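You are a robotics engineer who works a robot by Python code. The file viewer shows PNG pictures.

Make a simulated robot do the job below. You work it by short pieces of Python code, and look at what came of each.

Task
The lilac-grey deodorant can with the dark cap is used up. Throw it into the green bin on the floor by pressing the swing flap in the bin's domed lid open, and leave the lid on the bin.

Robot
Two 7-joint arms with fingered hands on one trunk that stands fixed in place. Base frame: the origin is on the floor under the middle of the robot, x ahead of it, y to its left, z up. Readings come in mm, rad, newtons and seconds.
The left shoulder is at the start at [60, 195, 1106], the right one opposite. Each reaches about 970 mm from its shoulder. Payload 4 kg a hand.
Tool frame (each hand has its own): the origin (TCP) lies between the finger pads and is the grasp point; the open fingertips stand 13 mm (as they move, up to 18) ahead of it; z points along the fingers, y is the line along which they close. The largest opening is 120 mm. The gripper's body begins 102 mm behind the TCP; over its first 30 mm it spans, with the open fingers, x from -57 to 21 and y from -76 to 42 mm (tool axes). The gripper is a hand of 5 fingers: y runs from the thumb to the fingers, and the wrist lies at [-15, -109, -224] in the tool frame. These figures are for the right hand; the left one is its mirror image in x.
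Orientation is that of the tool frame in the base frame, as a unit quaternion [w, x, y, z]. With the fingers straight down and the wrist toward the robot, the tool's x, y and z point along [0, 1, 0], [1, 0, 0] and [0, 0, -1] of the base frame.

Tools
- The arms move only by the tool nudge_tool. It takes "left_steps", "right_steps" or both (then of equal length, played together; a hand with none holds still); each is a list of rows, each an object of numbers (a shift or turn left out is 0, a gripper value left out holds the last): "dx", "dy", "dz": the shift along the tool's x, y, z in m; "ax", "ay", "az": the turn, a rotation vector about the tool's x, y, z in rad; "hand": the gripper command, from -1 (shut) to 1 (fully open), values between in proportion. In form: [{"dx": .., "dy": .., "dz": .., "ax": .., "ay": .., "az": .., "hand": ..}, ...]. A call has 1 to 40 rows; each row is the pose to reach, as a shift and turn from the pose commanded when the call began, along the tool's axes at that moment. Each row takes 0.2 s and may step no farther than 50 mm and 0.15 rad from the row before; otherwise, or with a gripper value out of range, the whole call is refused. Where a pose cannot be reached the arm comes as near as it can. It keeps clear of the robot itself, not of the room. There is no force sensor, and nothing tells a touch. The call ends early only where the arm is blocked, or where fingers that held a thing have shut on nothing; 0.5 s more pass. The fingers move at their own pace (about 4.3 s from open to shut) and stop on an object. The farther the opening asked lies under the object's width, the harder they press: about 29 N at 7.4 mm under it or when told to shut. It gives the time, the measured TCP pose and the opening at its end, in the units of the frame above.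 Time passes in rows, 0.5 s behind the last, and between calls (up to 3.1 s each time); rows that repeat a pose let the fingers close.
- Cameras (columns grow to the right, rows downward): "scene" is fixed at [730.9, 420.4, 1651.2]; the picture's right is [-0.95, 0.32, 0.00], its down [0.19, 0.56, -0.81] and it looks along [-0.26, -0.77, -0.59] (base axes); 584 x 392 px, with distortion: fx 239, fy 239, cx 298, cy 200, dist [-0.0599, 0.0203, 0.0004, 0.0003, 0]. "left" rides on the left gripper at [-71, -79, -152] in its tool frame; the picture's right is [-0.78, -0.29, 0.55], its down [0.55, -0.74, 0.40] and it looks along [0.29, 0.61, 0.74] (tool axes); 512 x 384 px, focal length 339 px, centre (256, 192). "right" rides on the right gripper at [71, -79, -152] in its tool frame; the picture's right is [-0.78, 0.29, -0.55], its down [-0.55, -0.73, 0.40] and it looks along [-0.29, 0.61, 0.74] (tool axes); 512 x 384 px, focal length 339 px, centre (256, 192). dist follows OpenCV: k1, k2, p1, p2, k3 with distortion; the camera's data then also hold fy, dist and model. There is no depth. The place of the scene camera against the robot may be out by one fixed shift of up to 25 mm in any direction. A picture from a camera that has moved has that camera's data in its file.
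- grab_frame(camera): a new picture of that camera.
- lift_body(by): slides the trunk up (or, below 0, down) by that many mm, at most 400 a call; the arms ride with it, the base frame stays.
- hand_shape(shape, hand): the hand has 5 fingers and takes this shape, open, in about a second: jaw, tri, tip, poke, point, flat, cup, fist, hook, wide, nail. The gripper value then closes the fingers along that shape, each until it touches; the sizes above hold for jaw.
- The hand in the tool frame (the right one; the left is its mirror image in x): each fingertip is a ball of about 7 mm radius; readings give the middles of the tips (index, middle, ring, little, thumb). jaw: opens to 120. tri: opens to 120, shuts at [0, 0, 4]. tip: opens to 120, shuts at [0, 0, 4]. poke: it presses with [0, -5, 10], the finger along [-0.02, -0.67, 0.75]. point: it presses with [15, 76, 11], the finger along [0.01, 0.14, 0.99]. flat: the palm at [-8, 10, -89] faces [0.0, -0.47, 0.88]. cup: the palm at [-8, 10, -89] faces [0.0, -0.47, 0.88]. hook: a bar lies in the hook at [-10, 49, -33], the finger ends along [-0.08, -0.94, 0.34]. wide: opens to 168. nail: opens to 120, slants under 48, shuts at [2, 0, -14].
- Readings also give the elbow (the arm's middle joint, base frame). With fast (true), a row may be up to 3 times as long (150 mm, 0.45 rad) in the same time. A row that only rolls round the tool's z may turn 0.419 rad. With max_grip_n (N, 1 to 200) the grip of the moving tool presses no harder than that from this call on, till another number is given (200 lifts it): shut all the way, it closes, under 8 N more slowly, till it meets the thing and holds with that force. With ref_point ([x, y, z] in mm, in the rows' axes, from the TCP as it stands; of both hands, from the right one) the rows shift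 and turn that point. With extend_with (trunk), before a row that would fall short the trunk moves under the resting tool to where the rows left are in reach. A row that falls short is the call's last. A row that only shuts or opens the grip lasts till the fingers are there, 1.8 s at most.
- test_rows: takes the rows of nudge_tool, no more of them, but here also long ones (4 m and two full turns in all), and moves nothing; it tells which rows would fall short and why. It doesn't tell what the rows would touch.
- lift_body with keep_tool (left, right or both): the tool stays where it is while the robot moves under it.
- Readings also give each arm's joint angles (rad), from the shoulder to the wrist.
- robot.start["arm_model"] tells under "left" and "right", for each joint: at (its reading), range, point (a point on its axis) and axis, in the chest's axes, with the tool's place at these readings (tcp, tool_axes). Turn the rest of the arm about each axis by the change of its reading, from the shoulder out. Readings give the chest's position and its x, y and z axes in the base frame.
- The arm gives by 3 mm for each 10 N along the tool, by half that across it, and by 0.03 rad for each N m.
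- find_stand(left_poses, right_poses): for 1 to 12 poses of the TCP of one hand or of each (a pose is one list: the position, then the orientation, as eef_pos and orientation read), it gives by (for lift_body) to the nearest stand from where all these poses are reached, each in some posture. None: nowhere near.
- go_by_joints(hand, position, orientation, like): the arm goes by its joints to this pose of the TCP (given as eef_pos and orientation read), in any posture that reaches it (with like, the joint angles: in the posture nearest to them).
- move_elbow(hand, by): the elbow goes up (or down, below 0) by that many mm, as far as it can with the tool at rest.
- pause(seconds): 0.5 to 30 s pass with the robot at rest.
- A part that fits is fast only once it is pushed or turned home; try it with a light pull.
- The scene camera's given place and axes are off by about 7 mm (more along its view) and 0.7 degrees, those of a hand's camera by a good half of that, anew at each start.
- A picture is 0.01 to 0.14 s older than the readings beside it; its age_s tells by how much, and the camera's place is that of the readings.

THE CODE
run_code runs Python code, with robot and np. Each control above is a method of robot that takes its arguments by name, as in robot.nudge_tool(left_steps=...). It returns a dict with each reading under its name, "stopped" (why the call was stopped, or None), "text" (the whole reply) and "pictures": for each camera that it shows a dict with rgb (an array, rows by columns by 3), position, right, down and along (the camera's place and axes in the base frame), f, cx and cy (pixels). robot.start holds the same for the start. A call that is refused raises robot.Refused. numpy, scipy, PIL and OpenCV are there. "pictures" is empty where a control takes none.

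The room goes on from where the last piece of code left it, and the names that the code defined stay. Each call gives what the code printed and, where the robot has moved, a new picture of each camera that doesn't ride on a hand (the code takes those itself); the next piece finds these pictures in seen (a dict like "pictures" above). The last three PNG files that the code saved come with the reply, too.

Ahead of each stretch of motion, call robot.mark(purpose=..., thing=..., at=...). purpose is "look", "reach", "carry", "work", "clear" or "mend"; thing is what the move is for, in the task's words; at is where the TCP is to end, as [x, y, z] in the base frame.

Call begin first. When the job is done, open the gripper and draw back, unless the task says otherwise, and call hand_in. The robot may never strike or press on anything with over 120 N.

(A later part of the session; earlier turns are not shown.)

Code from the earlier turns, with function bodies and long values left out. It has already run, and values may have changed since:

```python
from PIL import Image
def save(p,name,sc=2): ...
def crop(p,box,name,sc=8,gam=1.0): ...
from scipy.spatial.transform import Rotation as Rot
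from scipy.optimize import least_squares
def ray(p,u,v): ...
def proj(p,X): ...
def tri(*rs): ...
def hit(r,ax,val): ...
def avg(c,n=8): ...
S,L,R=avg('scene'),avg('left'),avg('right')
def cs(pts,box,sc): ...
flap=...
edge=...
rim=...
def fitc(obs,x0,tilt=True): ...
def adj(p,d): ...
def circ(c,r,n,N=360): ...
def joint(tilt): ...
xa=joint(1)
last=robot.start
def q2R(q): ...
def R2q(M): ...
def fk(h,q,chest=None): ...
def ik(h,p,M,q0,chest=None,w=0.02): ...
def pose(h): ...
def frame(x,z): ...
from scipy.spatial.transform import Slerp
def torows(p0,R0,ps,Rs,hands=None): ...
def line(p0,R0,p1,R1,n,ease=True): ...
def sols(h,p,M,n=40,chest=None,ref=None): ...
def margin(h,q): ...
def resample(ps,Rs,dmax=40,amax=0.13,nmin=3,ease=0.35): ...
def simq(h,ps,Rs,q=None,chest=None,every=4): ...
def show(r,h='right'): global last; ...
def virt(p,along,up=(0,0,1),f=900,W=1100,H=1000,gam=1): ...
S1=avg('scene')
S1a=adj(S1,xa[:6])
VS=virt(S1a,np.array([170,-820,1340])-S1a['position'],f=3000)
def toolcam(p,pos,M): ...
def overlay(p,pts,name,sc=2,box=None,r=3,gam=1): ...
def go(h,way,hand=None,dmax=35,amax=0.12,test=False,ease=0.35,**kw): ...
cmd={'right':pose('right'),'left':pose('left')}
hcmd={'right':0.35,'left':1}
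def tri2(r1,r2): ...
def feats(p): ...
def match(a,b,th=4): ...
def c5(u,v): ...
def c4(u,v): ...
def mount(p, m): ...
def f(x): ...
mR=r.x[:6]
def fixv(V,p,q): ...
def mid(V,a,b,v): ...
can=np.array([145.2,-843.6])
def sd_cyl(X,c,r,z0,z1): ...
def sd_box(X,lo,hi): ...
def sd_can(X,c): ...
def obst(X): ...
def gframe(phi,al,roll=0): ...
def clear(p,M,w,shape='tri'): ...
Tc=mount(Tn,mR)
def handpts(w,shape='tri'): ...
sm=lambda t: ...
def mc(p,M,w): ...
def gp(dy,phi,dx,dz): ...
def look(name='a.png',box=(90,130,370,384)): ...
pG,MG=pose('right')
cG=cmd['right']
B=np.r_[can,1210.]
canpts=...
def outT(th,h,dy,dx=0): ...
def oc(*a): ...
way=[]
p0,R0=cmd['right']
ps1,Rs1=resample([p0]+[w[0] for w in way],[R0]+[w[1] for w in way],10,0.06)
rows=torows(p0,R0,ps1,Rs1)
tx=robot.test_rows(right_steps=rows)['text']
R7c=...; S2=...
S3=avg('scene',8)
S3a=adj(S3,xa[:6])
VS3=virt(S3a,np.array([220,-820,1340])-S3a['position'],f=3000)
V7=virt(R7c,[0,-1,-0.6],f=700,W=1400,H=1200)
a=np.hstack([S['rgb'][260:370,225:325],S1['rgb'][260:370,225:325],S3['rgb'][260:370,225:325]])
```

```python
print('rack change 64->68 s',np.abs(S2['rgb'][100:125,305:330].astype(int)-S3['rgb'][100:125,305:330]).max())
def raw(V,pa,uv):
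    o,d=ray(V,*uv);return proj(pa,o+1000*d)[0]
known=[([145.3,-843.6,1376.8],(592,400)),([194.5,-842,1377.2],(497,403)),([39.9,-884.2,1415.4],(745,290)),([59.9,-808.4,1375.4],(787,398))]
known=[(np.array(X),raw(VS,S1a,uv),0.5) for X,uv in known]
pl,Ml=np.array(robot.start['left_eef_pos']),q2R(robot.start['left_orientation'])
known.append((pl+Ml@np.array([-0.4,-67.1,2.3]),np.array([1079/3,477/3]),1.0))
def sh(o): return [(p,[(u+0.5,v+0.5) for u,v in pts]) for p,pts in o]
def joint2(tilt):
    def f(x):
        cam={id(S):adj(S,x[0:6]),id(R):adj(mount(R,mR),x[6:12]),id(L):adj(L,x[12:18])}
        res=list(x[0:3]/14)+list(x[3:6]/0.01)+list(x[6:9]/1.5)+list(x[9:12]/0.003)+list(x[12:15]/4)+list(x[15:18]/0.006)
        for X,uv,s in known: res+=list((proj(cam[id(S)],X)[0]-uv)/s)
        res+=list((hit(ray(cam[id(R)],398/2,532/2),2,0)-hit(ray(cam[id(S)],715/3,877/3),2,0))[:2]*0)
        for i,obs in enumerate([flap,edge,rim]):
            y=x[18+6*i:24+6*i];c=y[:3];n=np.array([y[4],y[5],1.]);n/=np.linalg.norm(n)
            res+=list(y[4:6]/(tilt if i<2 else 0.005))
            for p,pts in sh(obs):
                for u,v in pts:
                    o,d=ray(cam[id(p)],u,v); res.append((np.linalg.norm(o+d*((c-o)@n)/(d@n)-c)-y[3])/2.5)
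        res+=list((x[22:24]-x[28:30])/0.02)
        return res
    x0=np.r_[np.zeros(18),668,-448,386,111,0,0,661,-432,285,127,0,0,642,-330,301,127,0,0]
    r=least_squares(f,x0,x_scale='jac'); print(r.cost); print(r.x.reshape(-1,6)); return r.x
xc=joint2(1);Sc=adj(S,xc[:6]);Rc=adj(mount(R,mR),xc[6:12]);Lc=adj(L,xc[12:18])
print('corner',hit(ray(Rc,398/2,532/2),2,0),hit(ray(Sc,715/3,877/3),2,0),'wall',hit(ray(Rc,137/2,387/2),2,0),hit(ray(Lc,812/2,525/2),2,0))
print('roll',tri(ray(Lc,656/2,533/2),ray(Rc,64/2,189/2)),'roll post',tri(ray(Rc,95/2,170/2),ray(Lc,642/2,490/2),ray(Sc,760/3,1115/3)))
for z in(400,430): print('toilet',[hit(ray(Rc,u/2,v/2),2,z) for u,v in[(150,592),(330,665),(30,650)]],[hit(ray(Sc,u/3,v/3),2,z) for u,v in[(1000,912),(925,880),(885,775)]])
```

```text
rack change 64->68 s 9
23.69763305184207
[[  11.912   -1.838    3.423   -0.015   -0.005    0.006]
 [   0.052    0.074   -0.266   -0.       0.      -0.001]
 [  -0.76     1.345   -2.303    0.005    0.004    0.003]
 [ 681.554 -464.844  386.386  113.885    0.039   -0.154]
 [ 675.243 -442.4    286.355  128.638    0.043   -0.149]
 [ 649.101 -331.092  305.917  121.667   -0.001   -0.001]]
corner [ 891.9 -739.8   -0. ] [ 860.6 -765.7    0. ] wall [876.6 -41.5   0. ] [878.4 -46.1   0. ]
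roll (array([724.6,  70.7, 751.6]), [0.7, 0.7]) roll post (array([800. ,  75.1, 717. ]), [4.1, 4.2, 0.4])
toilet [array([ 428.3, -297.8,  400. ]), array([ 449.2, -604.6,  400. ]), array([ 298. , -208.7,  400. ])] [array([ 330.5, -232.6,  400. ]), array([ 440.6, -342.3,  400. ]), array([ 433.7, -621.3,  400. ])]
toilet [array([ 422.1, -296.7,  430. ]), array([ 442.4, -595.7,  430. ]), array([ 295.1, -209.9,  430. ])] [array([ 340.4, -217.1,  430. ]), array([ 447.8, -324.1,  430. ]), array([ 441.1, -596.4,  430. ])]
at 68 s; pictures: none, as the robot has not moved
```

```python
for z in(850,900,950): print('plate',z,[hit(ray(Sc,u/3,v/3),2,z) for u,v in[(1128,690),(1122,722),(1345,990),(1555,865)]])
pG0,MG0=cG
def yawM(phi): return Rot.from_rotvec([0,0,np.radians(phi-24)]).as_matrix()@MG0
qn=np.array(last['right_joint angles'])
for dz in(-300,-400):
    ch=np.array(last['chest position'])+[0,0,dz]
    for phi in(50,70,90):
        q=qn
        for p in([540,-450,1250+dz],[663,-400,620],[663,-400,450]):
            q,e=ik('right',np.array(p,float),yawM(phi),q,ch);pts=fk('right',q,ch)[2];print(dz,phi,p,q.round(2),round(e,3),round(margin('right',q),2),pts[3].round(),pts[5].round())
```

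```text
plate 850 [array([ 111.1, -289.5,  850. ]), array([ 161.4, -229. ,  850. ]), array([156.4, 215. , 850. ]), array([-227.9,  183.4,  850. ])]
plate 900 [array([ 150.4, -245.5,  900. ]), array([ 197.5, -188.8,  900. ]), array([192.9, 227.7, 900. ]), array([-167.6,  198. ,  900. ])]
plate 950 [array([ 189.6, -201.5,  950. ]), array([ 233.7, -148.5,  950. ]), array([229.3, 240.3, 950. ]), array([-107.3,  212.6,  950. ])]
-300 50 [540, -450, 950] [ 0.27  0.07  0.39  1.71  1.62 -1.54 -0.31] 0.0 0.47 [ 119. -317. 1134.] [ 458. -241. 1058.]
-300 50 [663, -400, 620] [ 0.21  0.89  0.26  1.5   1.36 -1.52  0.27] 0.0 0.48 [ 351. -311.  971.] [ 581. -191.  728.]
-300 50 [663, -400, 450] [ 0.25  1.27  0.19  1.28  1.24 -1.46  0.44] 0.0 0.55 [ 397. -294.  845.] [ 581. -191.  558.]
-300 70 [540, -450, 950] [ 0.45 -0.15  0.4   1.89  1.67 -1.04 -0.49] 0.0 0.68 [  48. -296. 1146.] [ 391. -282. 1058.]
-300 70 [663, -400, 620] [ 0.31  0.75  0.29  1.77  1.09 -1.3   0.28] 0.0 0.71 [ 316. -342. 1002.] [ 514. -232.  728.]
-300 70 [663, -400, 450] [ 0.35  1.16  0.21  1.57  0.89 -1.33  0.49] 0.0 0.68 [ 379. -333.  872.] [ 514. -232.  558.]
-300 90 [540, -450, 950] [ 0.46 -0.29  0.18  1.96  1.82 -0.51 -0.85] 0.0 0.61 [   4. -282. 1146.] [ 343. -343. 1058.]
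-300 90 [663, -400, 620] [ 0.45  0.63  0.32  1.95  0.75 -1.04  0.31] 0.001 0.62 [ 279. -372. 1022.] [ 466. -293.  728.]
-300 90 [663, -400, 450] [ 0.5   1.07  0.25  1.77  0.48 -1.19  0.5 ] 0.0 0.8 [ 350. -382.  886.] [ 466. -293.  558.]
-400 50 [540, -450, 850] [ 0.27  0.07  0.39  1.71  1.62 -1.54 -0.31] 0.0 0.47 [ 119. -317. 1034.] [ 458. -241.  958.]
-400 50 [663, -400, 620] [ 0.18  0.7   0.3   1.52  1.43 -1.56  0.11] 0.0 0.45 [ 312. -313.  926.] [ 581. -191.  728.]
-400 50 [663, -400, 450] [ 0.23  1.04  0.23  1.44  1.31 -1.5   0.36] 0.0 0.51 [ 375. -306.  824.] [ 581. -191.  558.]
-400 70 [540, -450, 850] [ 0.45 -0.15  0.4   1.89  1.67 -1.04 -0.49] 0.0 0.68 [  48. -296. 1046.] [ 391. -282.  958.]
-400 70 [663, -400, 620] [ 0.29  0.54  0.33  1.78  1.23 -1.26  0.09] 0.0 0.75 [ 265. -338.  958.] [ 514. -232.  728.]
-400 70 [663, -400, 450] [ 0.32  0.91  0.25  1.72  1.   -1.31  0.39] 0.0 0.69 [ 348. -340.  854.] [ 514. -232.  558.]
-400 90 [540, -450, 850] [ 0.46 -0.29  0.18  1.96  1.82 -0.51 -0.85] 0.0 0.61 [   4. -282. 1046.] [ 343. -343.  958.]
-400 90 [663, -400, 620] [ 0.37  0.4   0.29  1.94  0.98 -0.89  0.11] 0.001 0.62 [ 222. -350.  981.] [ 466. -293.  728.]
-400 90 [663, -400, 450] [ 0.44  0.81  0.25  1.9   0.64 -1.11  0.43] 0.0 0.66 [ 317. -373.  873.] [ 466. -293.  558.]
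at 68 s; pictures: none, as the robot has not moved
```

```python
for dz in(0,-60,-120):
    ch=np.array(last['chest position'])+[0,0,dz]
    for phi in(70,85):
        q=qn
        for p in([540,-450,1250+dz],[600,-400,900],[663,-400,620],[663,-400,440]): q,e=ik('right',np.array(p,float),yawM(phi),q,ch)
        pts=fk('right',q,ch)[2];print(dz,phi,q.round(2),round(e,3),round(margin('right',q),2),pts[3].round(),pts[5].round())
def camat(p,M,T=Tc):
    q=dict(T);q['position']=np.array(p)+M@T['position']
    for k in('right','down','along'): q[k]=M@T[k]
    q['rgb']=R7c['rgb'];return q
lidpts=np.vstack([circ([683,-478,386],114,[0.04,-0.15,1],40),circ([651,-344,306],122,[0,0,1],20)])
ims=[]
for p,phi in[([600,-350,900],60),([560,-330,640],50),([520,-330,620],60),([540,-430,640],75)]:
    overlay(camat(p,yawM(phi)),lidpts,'a.png',1,None,2);ims.append(np.array(Image.open('a.png')))
Image.fromarray(np.vstack([np.hstack(ims[:2]),np.hstack(ims[2:])])).save('a.png')
```

```text
0 70 [ 0.52  2.06  0.43  0.48  0.46 -1.05  0.36] 0.192 0.0 [ 323. -254.  877.] [ 504. -238.  568.]
0 85 [ 0.61  2.06  0.41  0.54  0.15 -0.94  0.44] 0.007 0.0 [ 310. -275.  869.] [ 476. -277.  549.]
-60 70 [ 0.44  1.89  0.21  0.72  0.69 -1.14  0.46] 0.0 0.17 [ 355. -268.  866.] [ 514. -232.  548.]
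-60 85 [ 0.55  1.79  0.2   0.95  0.35 -1.1   0.55] 0.0 0.27 [ 350. -314.  883.] [ 476. -276.  548.]
-120 70 [ 0.42  1.67  0.18  1.03  0.74 -1.24  0.52] 0.0 0.39 [ 379. -296.  873.] [ 514. -232.  548.]
-120 85 [ 0.51  1.6   0.18  1.22  0.42 -1.17  0.57] 0.0 0.46 [ 369. -335.  886.] [ 476. -276.  548.]
at 68 s; pictures: a.png
```

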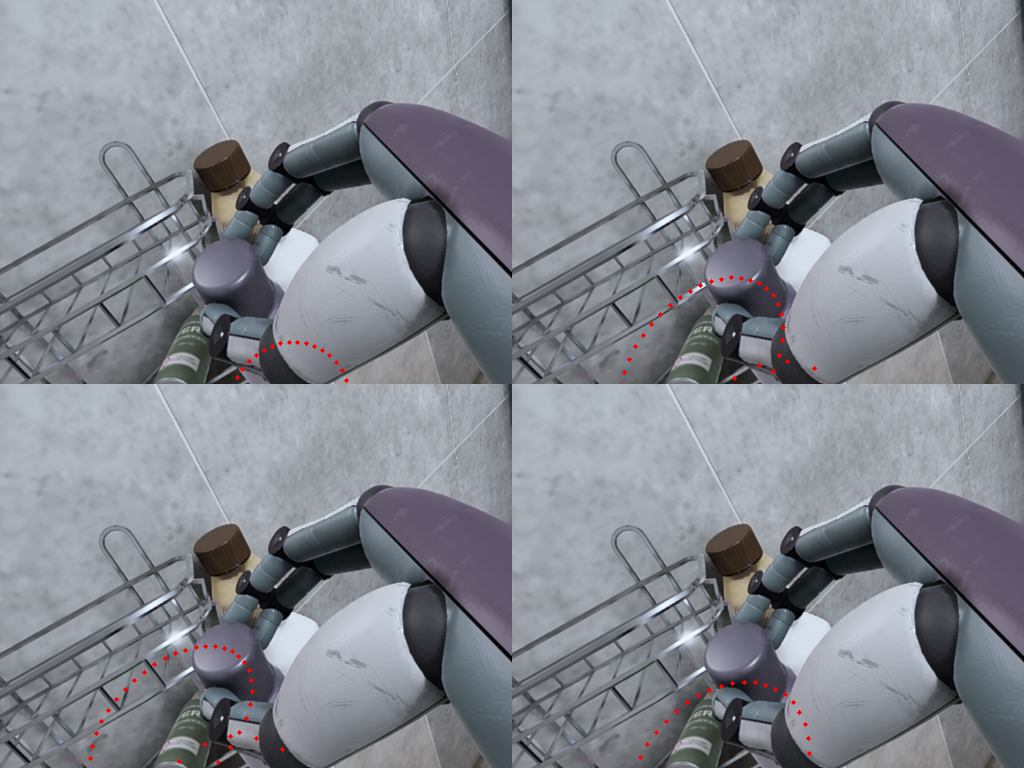

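```python
def yawpitch(phi,ex):
    a=np.radians(phi);ax=np.array([np.cos(a),np.sin(a),0]);return Rot.from_rotvec(ax*np.radians(ex)).as_matrix()@yawM(phi)
ims=[]
for p,phi,ex in[([560,-330,660],55,30),([540,-350,650],55,25),([540,-360,650],62,30),([560,-380,650],60,35)]:
    overlay(camat(p,yawpitch(phi,ex)),lidpts,'a.png',1,None,2);ims.append(np.array(Image.open('a.png')))
Image.fromarray(np.vstack([np.hstack(ims[:2]),np.hstack(ims[2:])])).save('a.png')
from scipy.interpolate import make_interp_spline
def spline(h,way,N=60):
    p0,R0=cmd[h];P_=np.array([p0]+[w[0] for w in way],float);s=np.r_[0,np.cumsum(np.linalg.norm(np.diff(P_,axis=0),axis=1))];t=np.linspace(0,s[-1],N)[1:]
    return list(zip(make_interp_spline(s,P_,k=3,bc_type='natural')(t),Slerp(s,Rot.from_matrix([R0]+[w[1] for w in way]))(np.clip(t,0,s[-1])).as_matrix()))
wayc=spline('right',[([230,-630,1425],yawM(30)),([450,-500,1280],yawM(48)),([540,-400,1000],yawpitch(58,15)),([540,-360,780],yawpitch(60,30))])
ps,Rs=go('right',wayc,dmax=46,test=True);simq('right',ps,Rs)
```

```text
25 every row is in reach
right fingertips at the last pose, as now bent (base frame): [[537.0, -383.0, 779.0], [523.0, -375.0, 770.0], [492.0, -329.0, 839.0], [478.0, -322.0, 838.0], [548.0, -341.0, 774.0]]
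0 [ 163. -682. 1430.] [ 0.77 -0.61 -0.01  1.66  1.81 -1.09 -0.89] 0.0 elb [ -64. -192. 1439.] wr [ 174. -446. 1508.]
4 [ 265. -606. 1416.] [ 0.73 -0.54  0.2   1.64  1.93 -1.29 -0.92] 0.0 elb [ -48. -205. 1444.] wr [ 249. -383. 1524.]
8 [ 391. -535. 1343.] [ 0.72 -0.4   0.46  1.77  1.87 -1.31 -0.65] 0.0 elb [  -9. -235. 1452.] wr [ 337. -317. 1451.]
12 [ 491. -469. 1211.] [ 0.68 -0.07  0.66  1.89  1.7  -1.38 -0.32] 0.0 elb [  78. -303. 1444.] wr [ 412. -266. 1332.]
16 [ 535. -413. 1049.] [ 0.59  0.32  0.66  1.95  1.55 -1.46 -0.08] 0.0 elb [ 188. -361. 1392.] wr [ 454. -230. 1197.]
20 [ 543. -379.  898.] [ 0.54  0.67  0.57  1.91  1.44 -1.46  0.04] 0.0 elb [ 278. -385. 1311.] wr [ 477. -214. 1072.]
24 [ 540. -360.  780.] [ 0.53  0.93  0.5   1.79  1.38 -1.42  0.04] 0.0 elb [ 329. -389. 1231.] wr [ 492. -209.  972.]
at 72 s; pictures: scene, a.png
```

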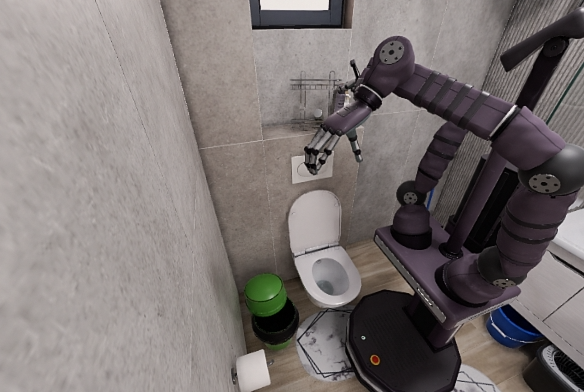

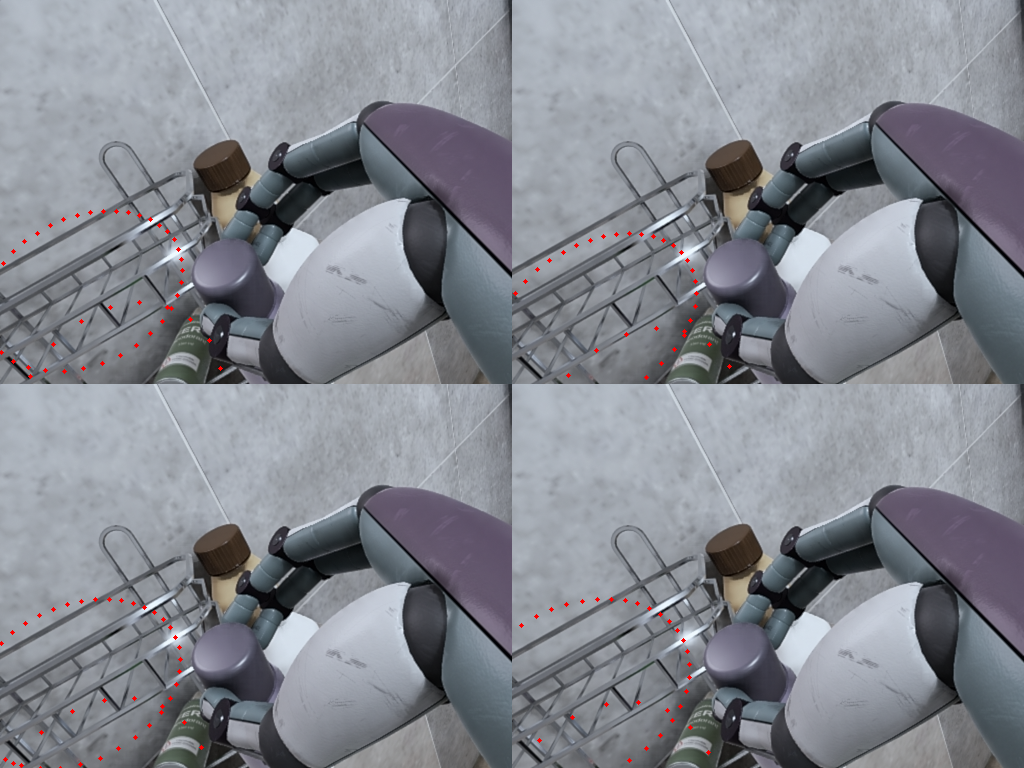

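```python
wayc=spline('right',[([230,-630,1425],yawM(30)),([450,-510,1280],yawM(48)),([545,-400,1000],yawpitch(56,15)),([560,-335,790],yawpitch(58,32))])
robot.mark(purpose='carry',thing='lilac-grey deodorant can',at=[560,-335,660])
go('right',wayc,dmax=46)
R8c=mount(avg('right',1),mR)
show(robot.lift_body(by=-130),'both');cmd={'right':pose('right'),'left':pose('left')}
R9c=mount(avg('right',2),mR);crop(R9c,(0,0,512,384),'right.png',2,0.7);crop(R9c,(0,170,260,384),'a.png',5,0.6);crop(R8c,(0,170,260,384),'b.png',5,0.6)
```

```text
stopped None t 77.6
right [559.1, -336.0, 789.8] [0.064, 0.954, -0.227, 0.186] open 25.1 q [0.496, 0.979, 0.541, 1.681, 1.456, -1.492, -0.03] elb [343.4, -375.5, 1221.5]
chest [-2.1, -2.7, 1108.2]
stopped None t 80.0
left [481.0, -66.9, 1254.6] [0.001, 0.708, 0.707, 0.002] open 119.7 q [-0.656, 0.34, 0.469, 1.306, -0.874, 1.515, 1.026] elb [169.0, 208.3, 1312.9]
right [559.3, -335.6, 659.8] [0.062, 0.954, -0.227, 0.187] open 25.1 q [0.503, 0.979, 0.552, 1.686, 1.45, -1.497, -0.028] elb [342.7, -377.2, 1092.0]
chest [-1.7, -2.7, 977.3]
at 80 s; pictures: scene, right.png, a.png, b.png
```

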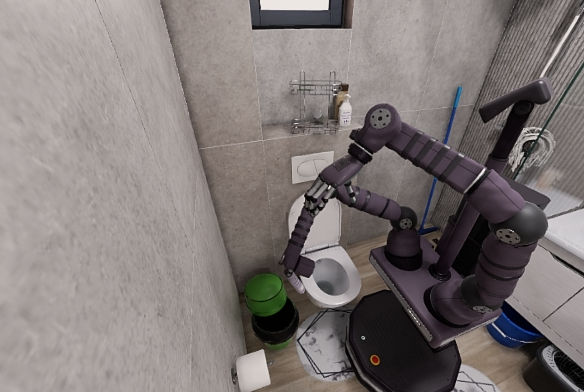

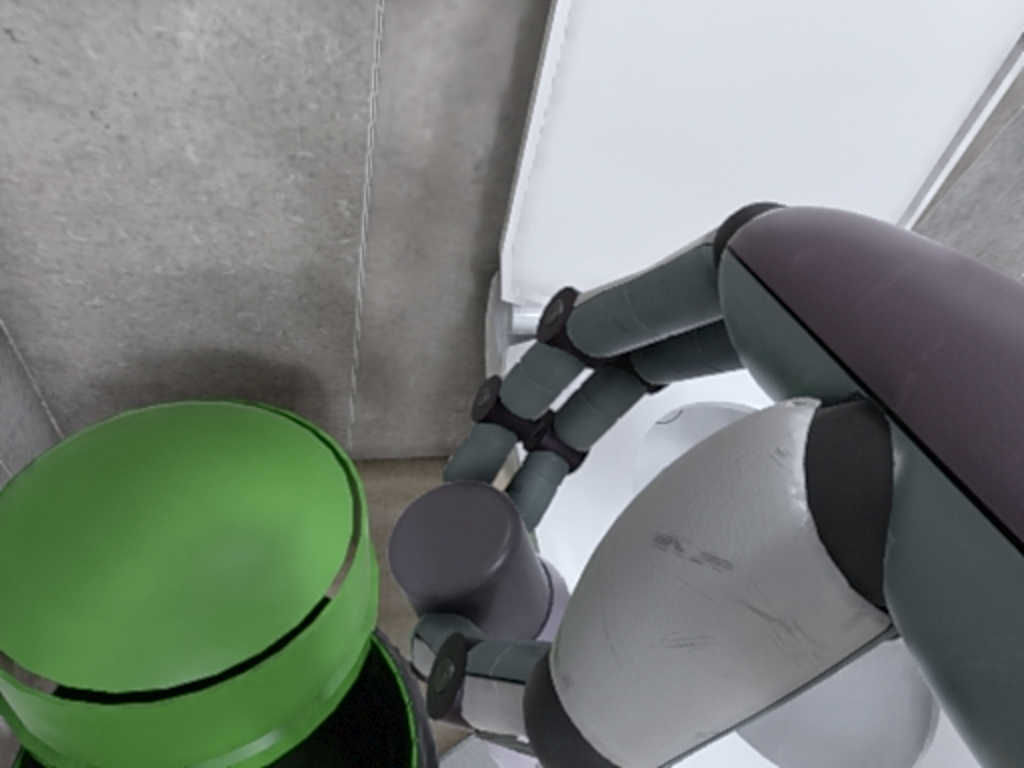

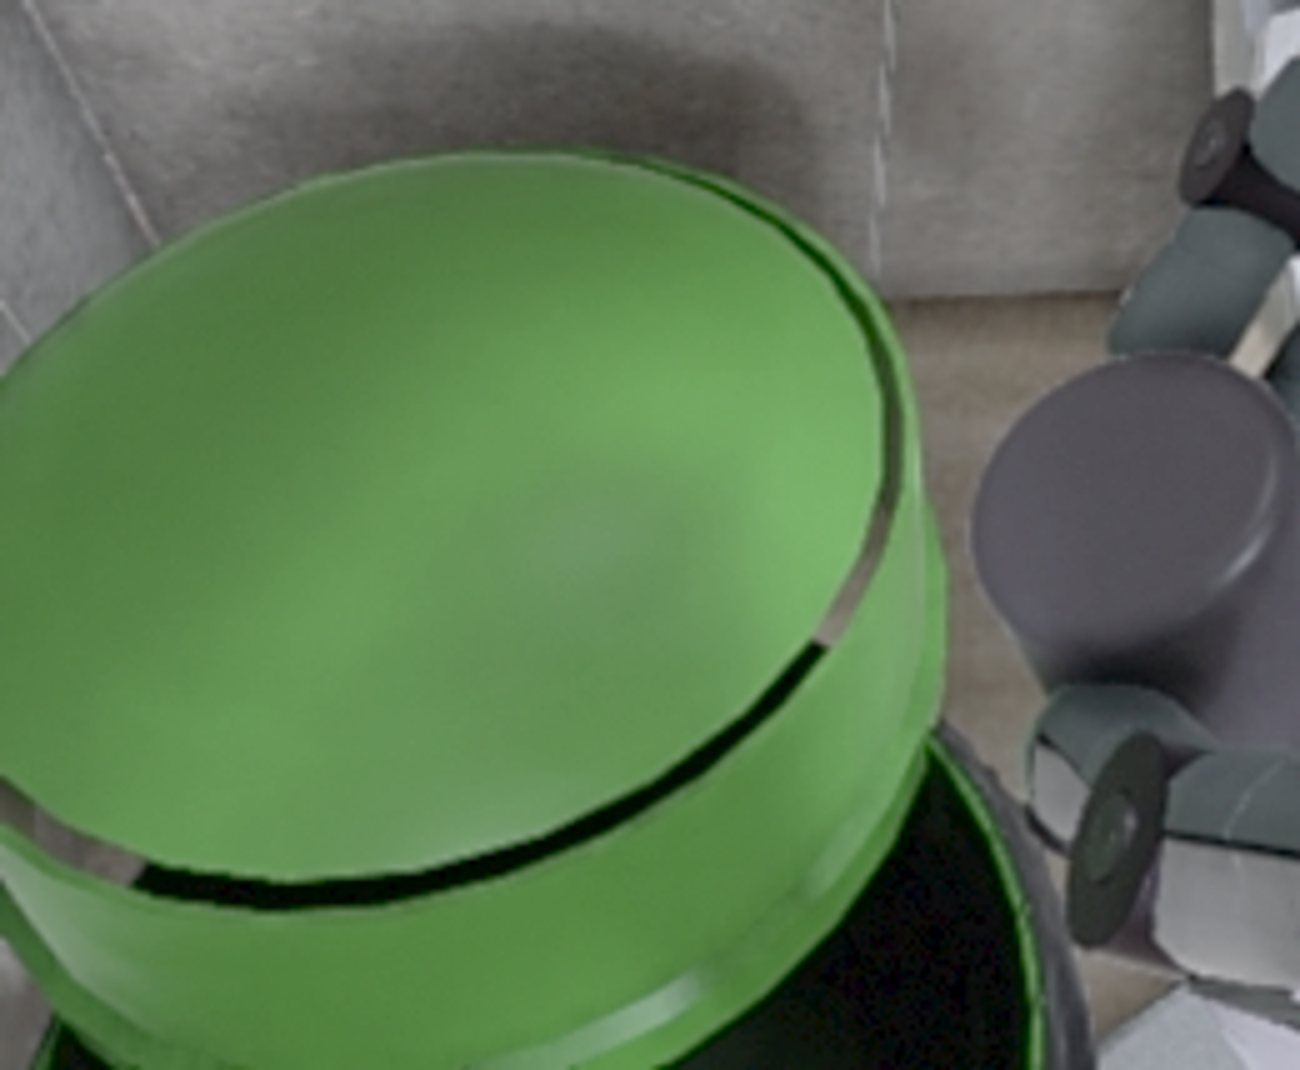

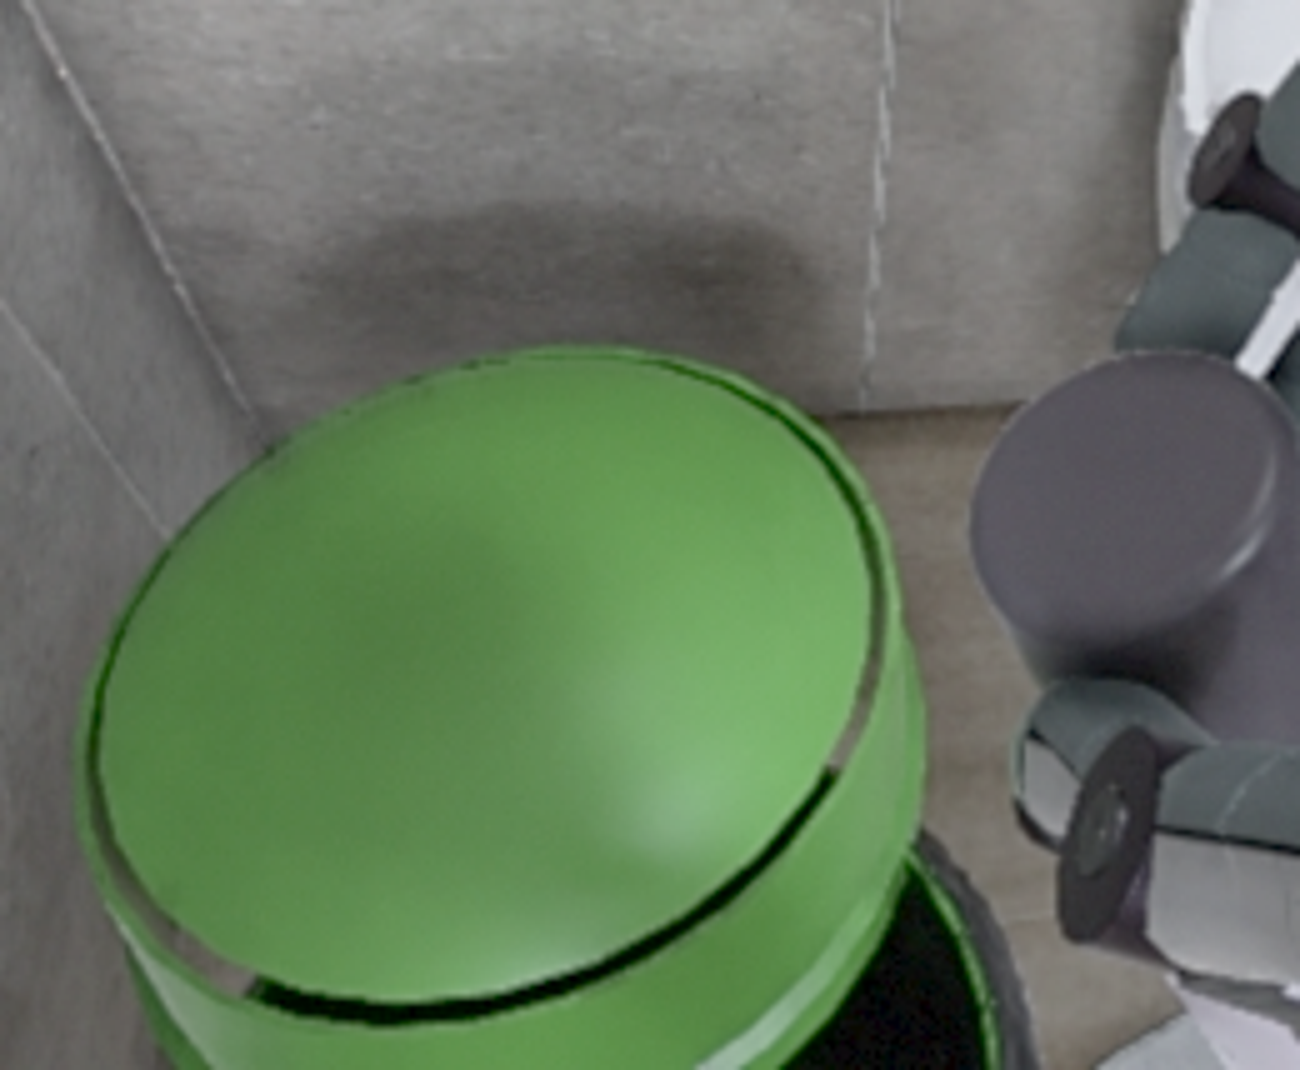

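```python
print(last['right_fingertips'])
def cc(pts,box=(0,170),sc=5): return [(box[0]+u/sc,box[1]+v/sc) for u,v in pts]
fl=[(R9c,cc([(5,780),(70,830),(145,862),(230,878),(320,882),(420,872),(520,846),(620,803),(720,738),(812,640),(862,545),(884,440),(870,350),(820,270),(740,207),(660,172)])),
    (R8c,cc([(100,760),(112,835),(175,925),(258,977),(340,998),(430,1002),(530,983),(640,938),(740,868),(828,765),(866,670),(868,570),(835,485),(780,425),(700,380),(165,555),(120,640)]))]
op=[(R9c,cc([(5,815),(60,855),(133,887),(230,906),(320,910),(420,899),(520,872),(620,826),(720,760),(828,650),(880,555),(903,440),(888,340),(835,260),(750,197)])),
    (R8c,cc([(90,760),(102,850),(170,945),(248,993),(340,1019),(430,1022),(530,1002),(640,956),(740,886),(840,772),(880,675),(884,570),(850,480),(790,415)]))]
ed=[(R9c,cc([(665,1068),(760,1000),(840,915),(900,815),(935,720),(945,600),(5,950),(55,1020),(110,1068)])),(R8c,cc([(785,1068),(850,985),(900,885),(922,790),(925,710),(135,985),(170,1060)]))]
rm=[(R9c,cc([(935,740),(985,820),(1025,920),(1042,1010),(1040,1065),(48,1030)])),(R8c,cc([(912,855),(955,920),(985,1000),(995,1065)]))]
F=fitc(fl,[683,-478,386,110]);O=fitc(op,[683,-478,386,114]);print('flap',F,'\nopening',O,'\nedge',fitc(ed,[675,-460,290,128]))
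print('rim pts',[hit(ray(p,u,v),2,306) for p,pts in rm for u,v in pts])
S4=adj(seen['scene'],xc[:6]);p,M=pose('right')
canT=(canpts-pG)@MG
overlay(S4,np.vstack([p+canT[:16]@M.T,circ(O[0][:3],O[0][3],[O[0][4],O[0][5],1],30),circ([652,-348,306],122,[0,0,1],30)]),'a.png',10,(230,245,330,360),2,0.6)
crop(S4,(280,60,365,145),'b.png',12)
```

```text
[[9.3, 20.3, 4.2], [-8.9, 20.1, 4.5], [-24.2, -5.5, -77.9], [-38.4, -5.8, -84.0], [-1.3, -21.9, 4.6]]
flap (array([ 685.73, -499.86,  361.43,  115.69,    0.01,   -0.16]), np.float64(0.5)) 
opening (array([ 686.19, -503.33,  349.96,  122.25,    0.05,   -0.17]), np.float64(0.6)) 
edge (array([ 675.91, -464.14,  322.61,  124.55,    0.01,    0.13]), np.float64(0.4))
rim pts [array([ 556.2, -425.4,  306. ]), array([ 543.4, -401.2,  306. ]), array([ 534.4, -373.2,  306. ]), array([ 531.8, -350.1,  306. ]), array([ 533.6, -337. ,  306. ]), array([ 770.5, -379.5,  306. ]), array([ 556.4, -427.4,  306. ]), array([ 543. , -404.3,  306. ]), array([ 534.6, -377.8,  306. ]), array([ 532.8, -357.9,  306. ])]
at 80 s; pictures: a.png, b.png
```

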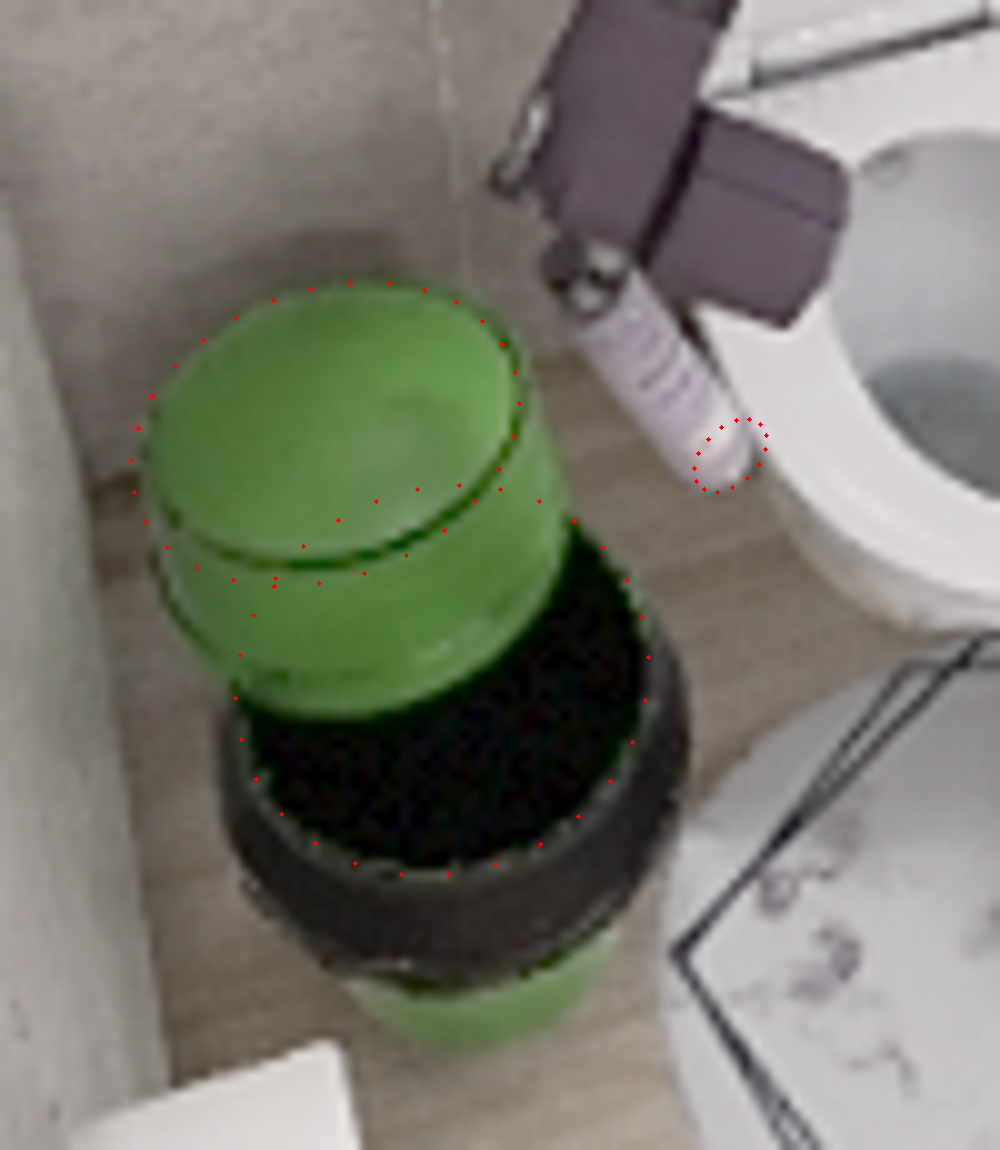

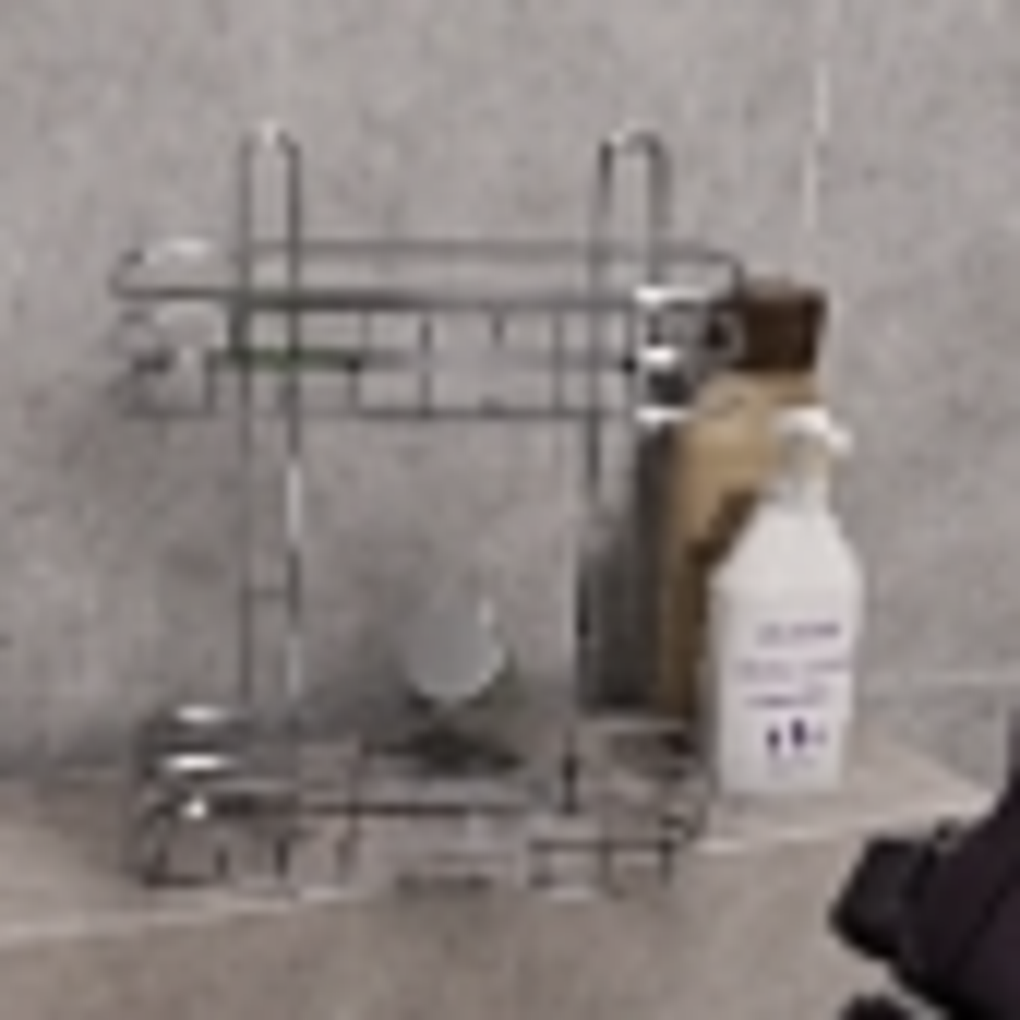

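```python
sp=[(S4,cc([(143,470),(175,530),(240,560),(310,567),(380,552),(450,513),(500,460),(520,400),(500,335)]*3,(230,245),10))]
G=fitc(fl+op+sp,[683,-478,386,114]);print(G)
rmS=[(S4,cc([(245,760),(285,825),(360,865),(450,872),(540,842),(610,780),(645,700),(640,620),(605,550)],(230,245),10))]
Bn=fitc(rm+rmS,[652,-348,306,122],False);print(Bn)
edS=[(S4,cc([(160,600),(205,665),(270,708),(340,718),(420,700),(500,650),(550,590),(570,530)],(230,245),10))]
print(fitc(ed+edS,[675,-460,290,128]))
g=G[0];c=g[:3];n=np.array([g[4],g[5],1]);n/=np.linalg.norm(n)
pts=[circ(c,g[3],n,40)]
for hgt in(30,):
    Rs_=(110**2+hgt**2)/(2*hgt)
    for r_ in(100,85,70): pts.append(circ(c+n*(hgt-Rs_+np.sqrt(Rs_**2-r_**2)),r_,n,60))
overlay(R9c,np.vstack(pts),'a.png',5,(0,170,260,384),2,0.6)
```

```text
(array([ 683.19, -495.54,  368.83,  116.43,    0.02,   -0.18]), np.float64(2.3))
(array([ 653.39, -352.78,  298.45,  122.8 ]), np.float64(0.9))
(array([ 678.67, -475.8 ,  287.56,  131.2 ,   -0.06,    0.05]), np.float64(1.6))
at 80 s; pictures: a.png
```

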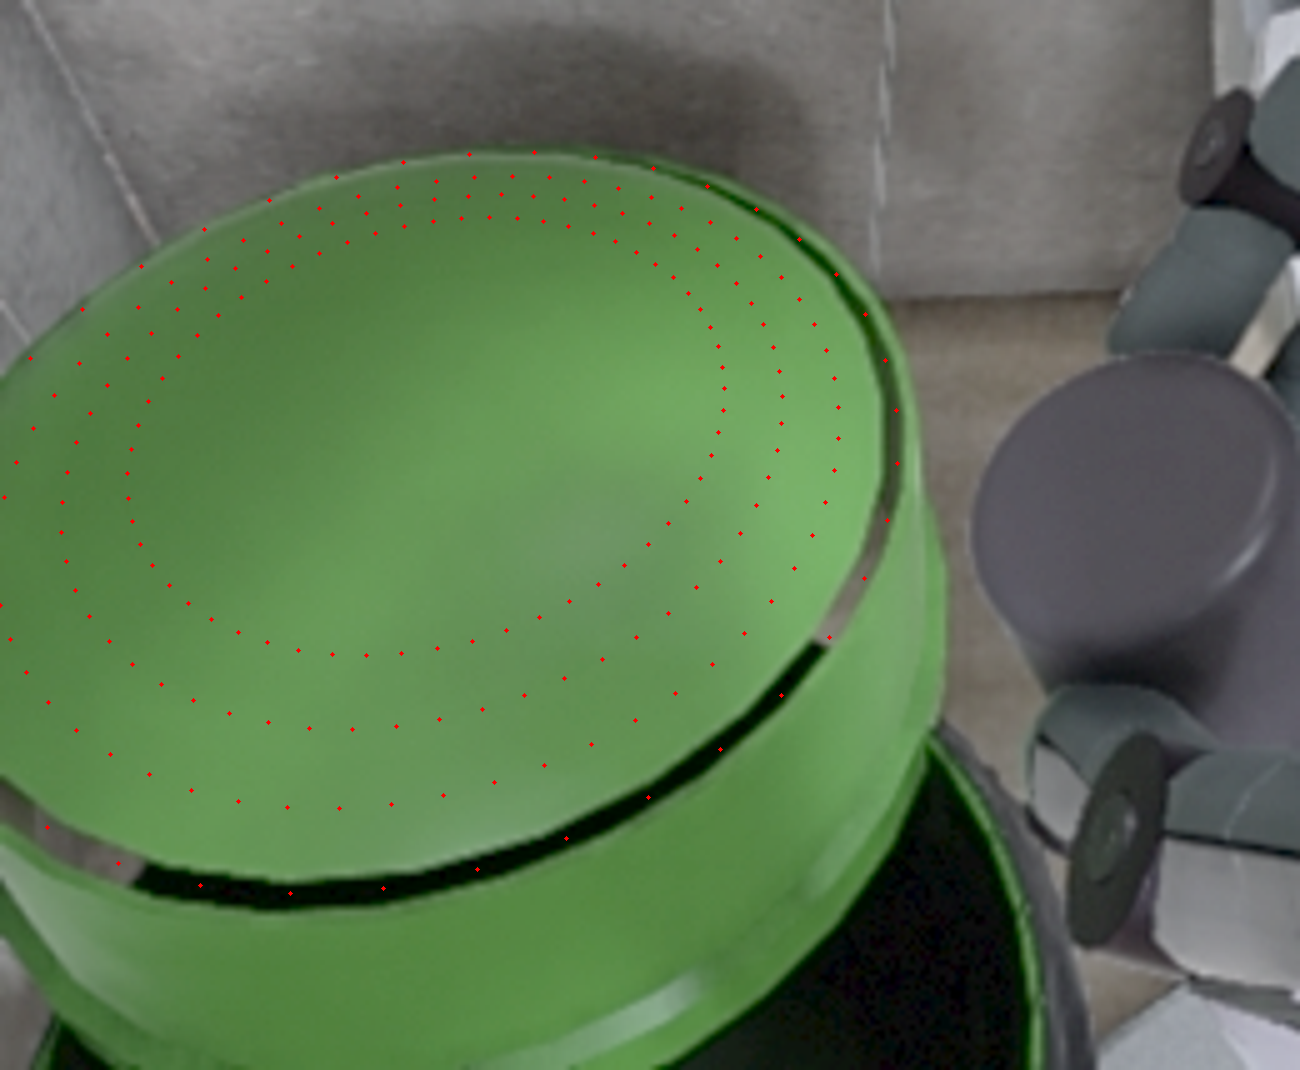

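```python
botT=MG.T@(B-pG);axT=MG.T@np.array([0,0,1.])
def rot_to(a,b):
    a=np.array(a,float)/np.linalg.norm(a);b=np.array(b,float)/np.linalg.norm(b);v=np.cross(a,b);s=np.linalg.norm(v)
    return np.eye(3) if s<1e-9 else Rot.from_rotvec(v/s*np.arctan2(s,a@b)).as_matrix()
cax=np.array([0.03,-0.08,1]);Mb=rot_to([0,0,1],cax)@yawM(75)
def bp(z,xy=(668,-423)): return np.array([xy[0],xy[1],390])+cax*(z-390)-Mb@botT,Mb
way=spline('right',[(bp(465)[0]+[-25,20,0],Mb),bp(425),bp(392)])
robot.mark(purpose='work',thing='swing flap of the green bin',at=[float(v) for v in bp(392)[0]])
go('right',way,dmax=22,amax=0.1,ease=0.7);print(last['right_fingertips'])
def lookbin():
    pc=mount(avg('right',1),mR);crop(pc,(0,0,512,384),'right.png',2,0.7)
    s=adj(avg('scene',1),xc[:6]);crop(s,(225,245,325,360),'a.png',10,0.6);return pc,s
R10c,S5=lookbin()
```

```text
stopped None t 83.7
right [670.1, -437.5, 547.8] [0.047, 0.893, -0.094, 0.437] open 25.7 q [0.576, 1.276, 0.344, 1.459, 0.658, -1.199, 0.4] elb [359.5, -386.2, 979.3]
chest [-1.7, -2.8, 977.5]
[[7.9, 19.8, 4.0], [-8.6, 18.7, 5.0], [-24.2, -5.5, -77.9], [-38.4, -5.8, -84.0], [0.1, -23.1, 3.6]]
at 85 s; pictures: scene, right.png, a.png
```

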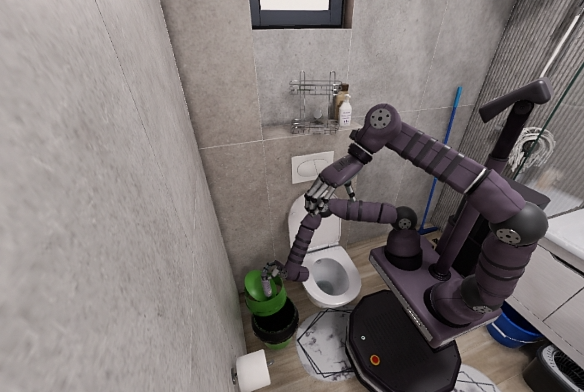

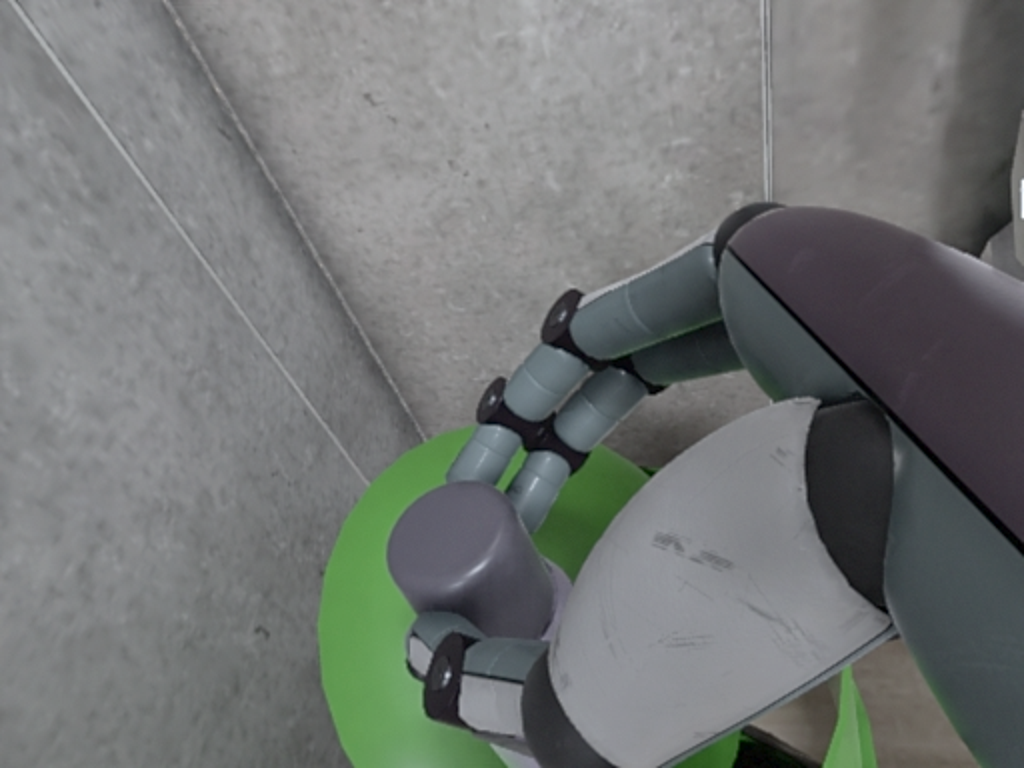

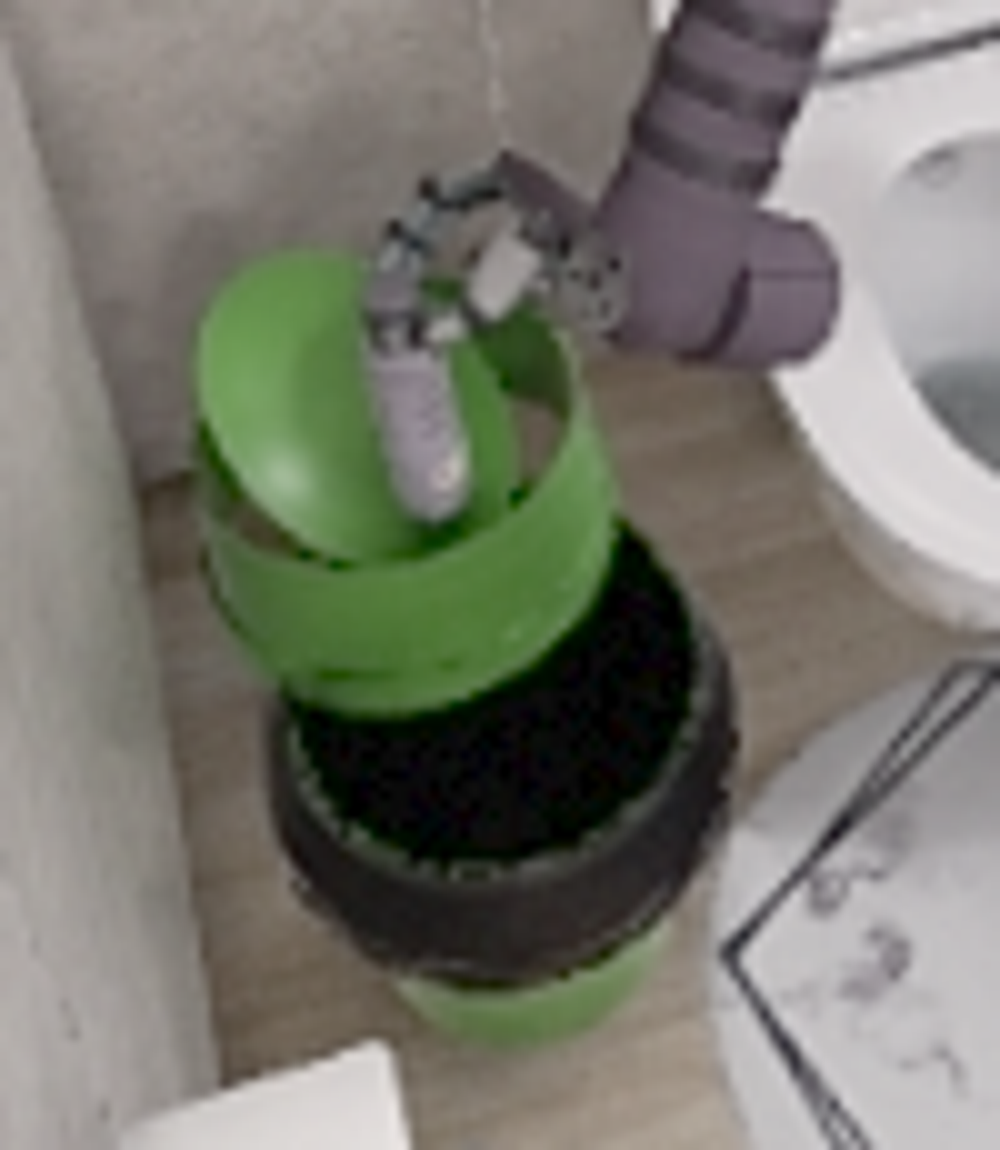

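```python
f2=[(S5,cc([(197,380),(215,440),(255,505),(310,550),(350,563),(510,500),(518,450),(500,385),(470,335),(350,258),(300,250),(245,268),(210,315)],(225,245),10)),
(R10c,cc([(352,765),(328,700),(319,620),(330,550),(365,490),(425,442),(475,426),(605,447),(650,478),(738,740),(735,760)]*2,(0,0),2))]
rs=[ray(p,u,v) for p,pts in f2 for u,v in pts]
def f(x):
    c=x[:3]; n=np.array([x[4],x[5],1.]); n/=np.linalg.norm(n)
    return [np.linalg.norm(o+d*((c-o)@n)/(d@n)-c)-x[3] for o,d in rs]
r=least_squares(f,[683,-495,369,114,-0.6,0]);print(r.x,np.sqrt(np.mean(r.fun**2)))
n2=np.array([r.x[4],r.x[5],1]);n2/=np.linalg.norm(n2);ax=np.cross(n,n2);print('angle',np.degrees(np.arcsin(np.linalg.norm(ax))));ax/=np.linalg.norm(ax);print('axis',ax)
c2=r.x[:3];print('shift',c2-c,'pivot height',np.linalg.lstsq((n-n2)[:,None],c2-c,rcond=None)[0])
p,M=pose('right')
pts=np.vstack([p+canT[:16]@M.T,circ(c,117,n,40),circ(c2,r.x[3],n2,60),circ(Bn[0][:3],122,[0,0,1],40)])
overlay(S5,pts,'a.png',10,(225,245,325,360),2,0.6);overlay(R10c,pts,'b.png',2,None,2,0.6)
print('bottom',p+M@botT)
```

```text
[ 693.769 -497.822  382.058  110.453   -0.681    0.144] 1.415394552318971
angle 39.14548140077133
axis [-0.414 -0.897 -0.153]
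shift [10.579 -2.282 13.228] pivot height [19.956]
bottom [ 668.502 -423.344  392.92 ]
at 85 s; pictures: a.png, b.png
```

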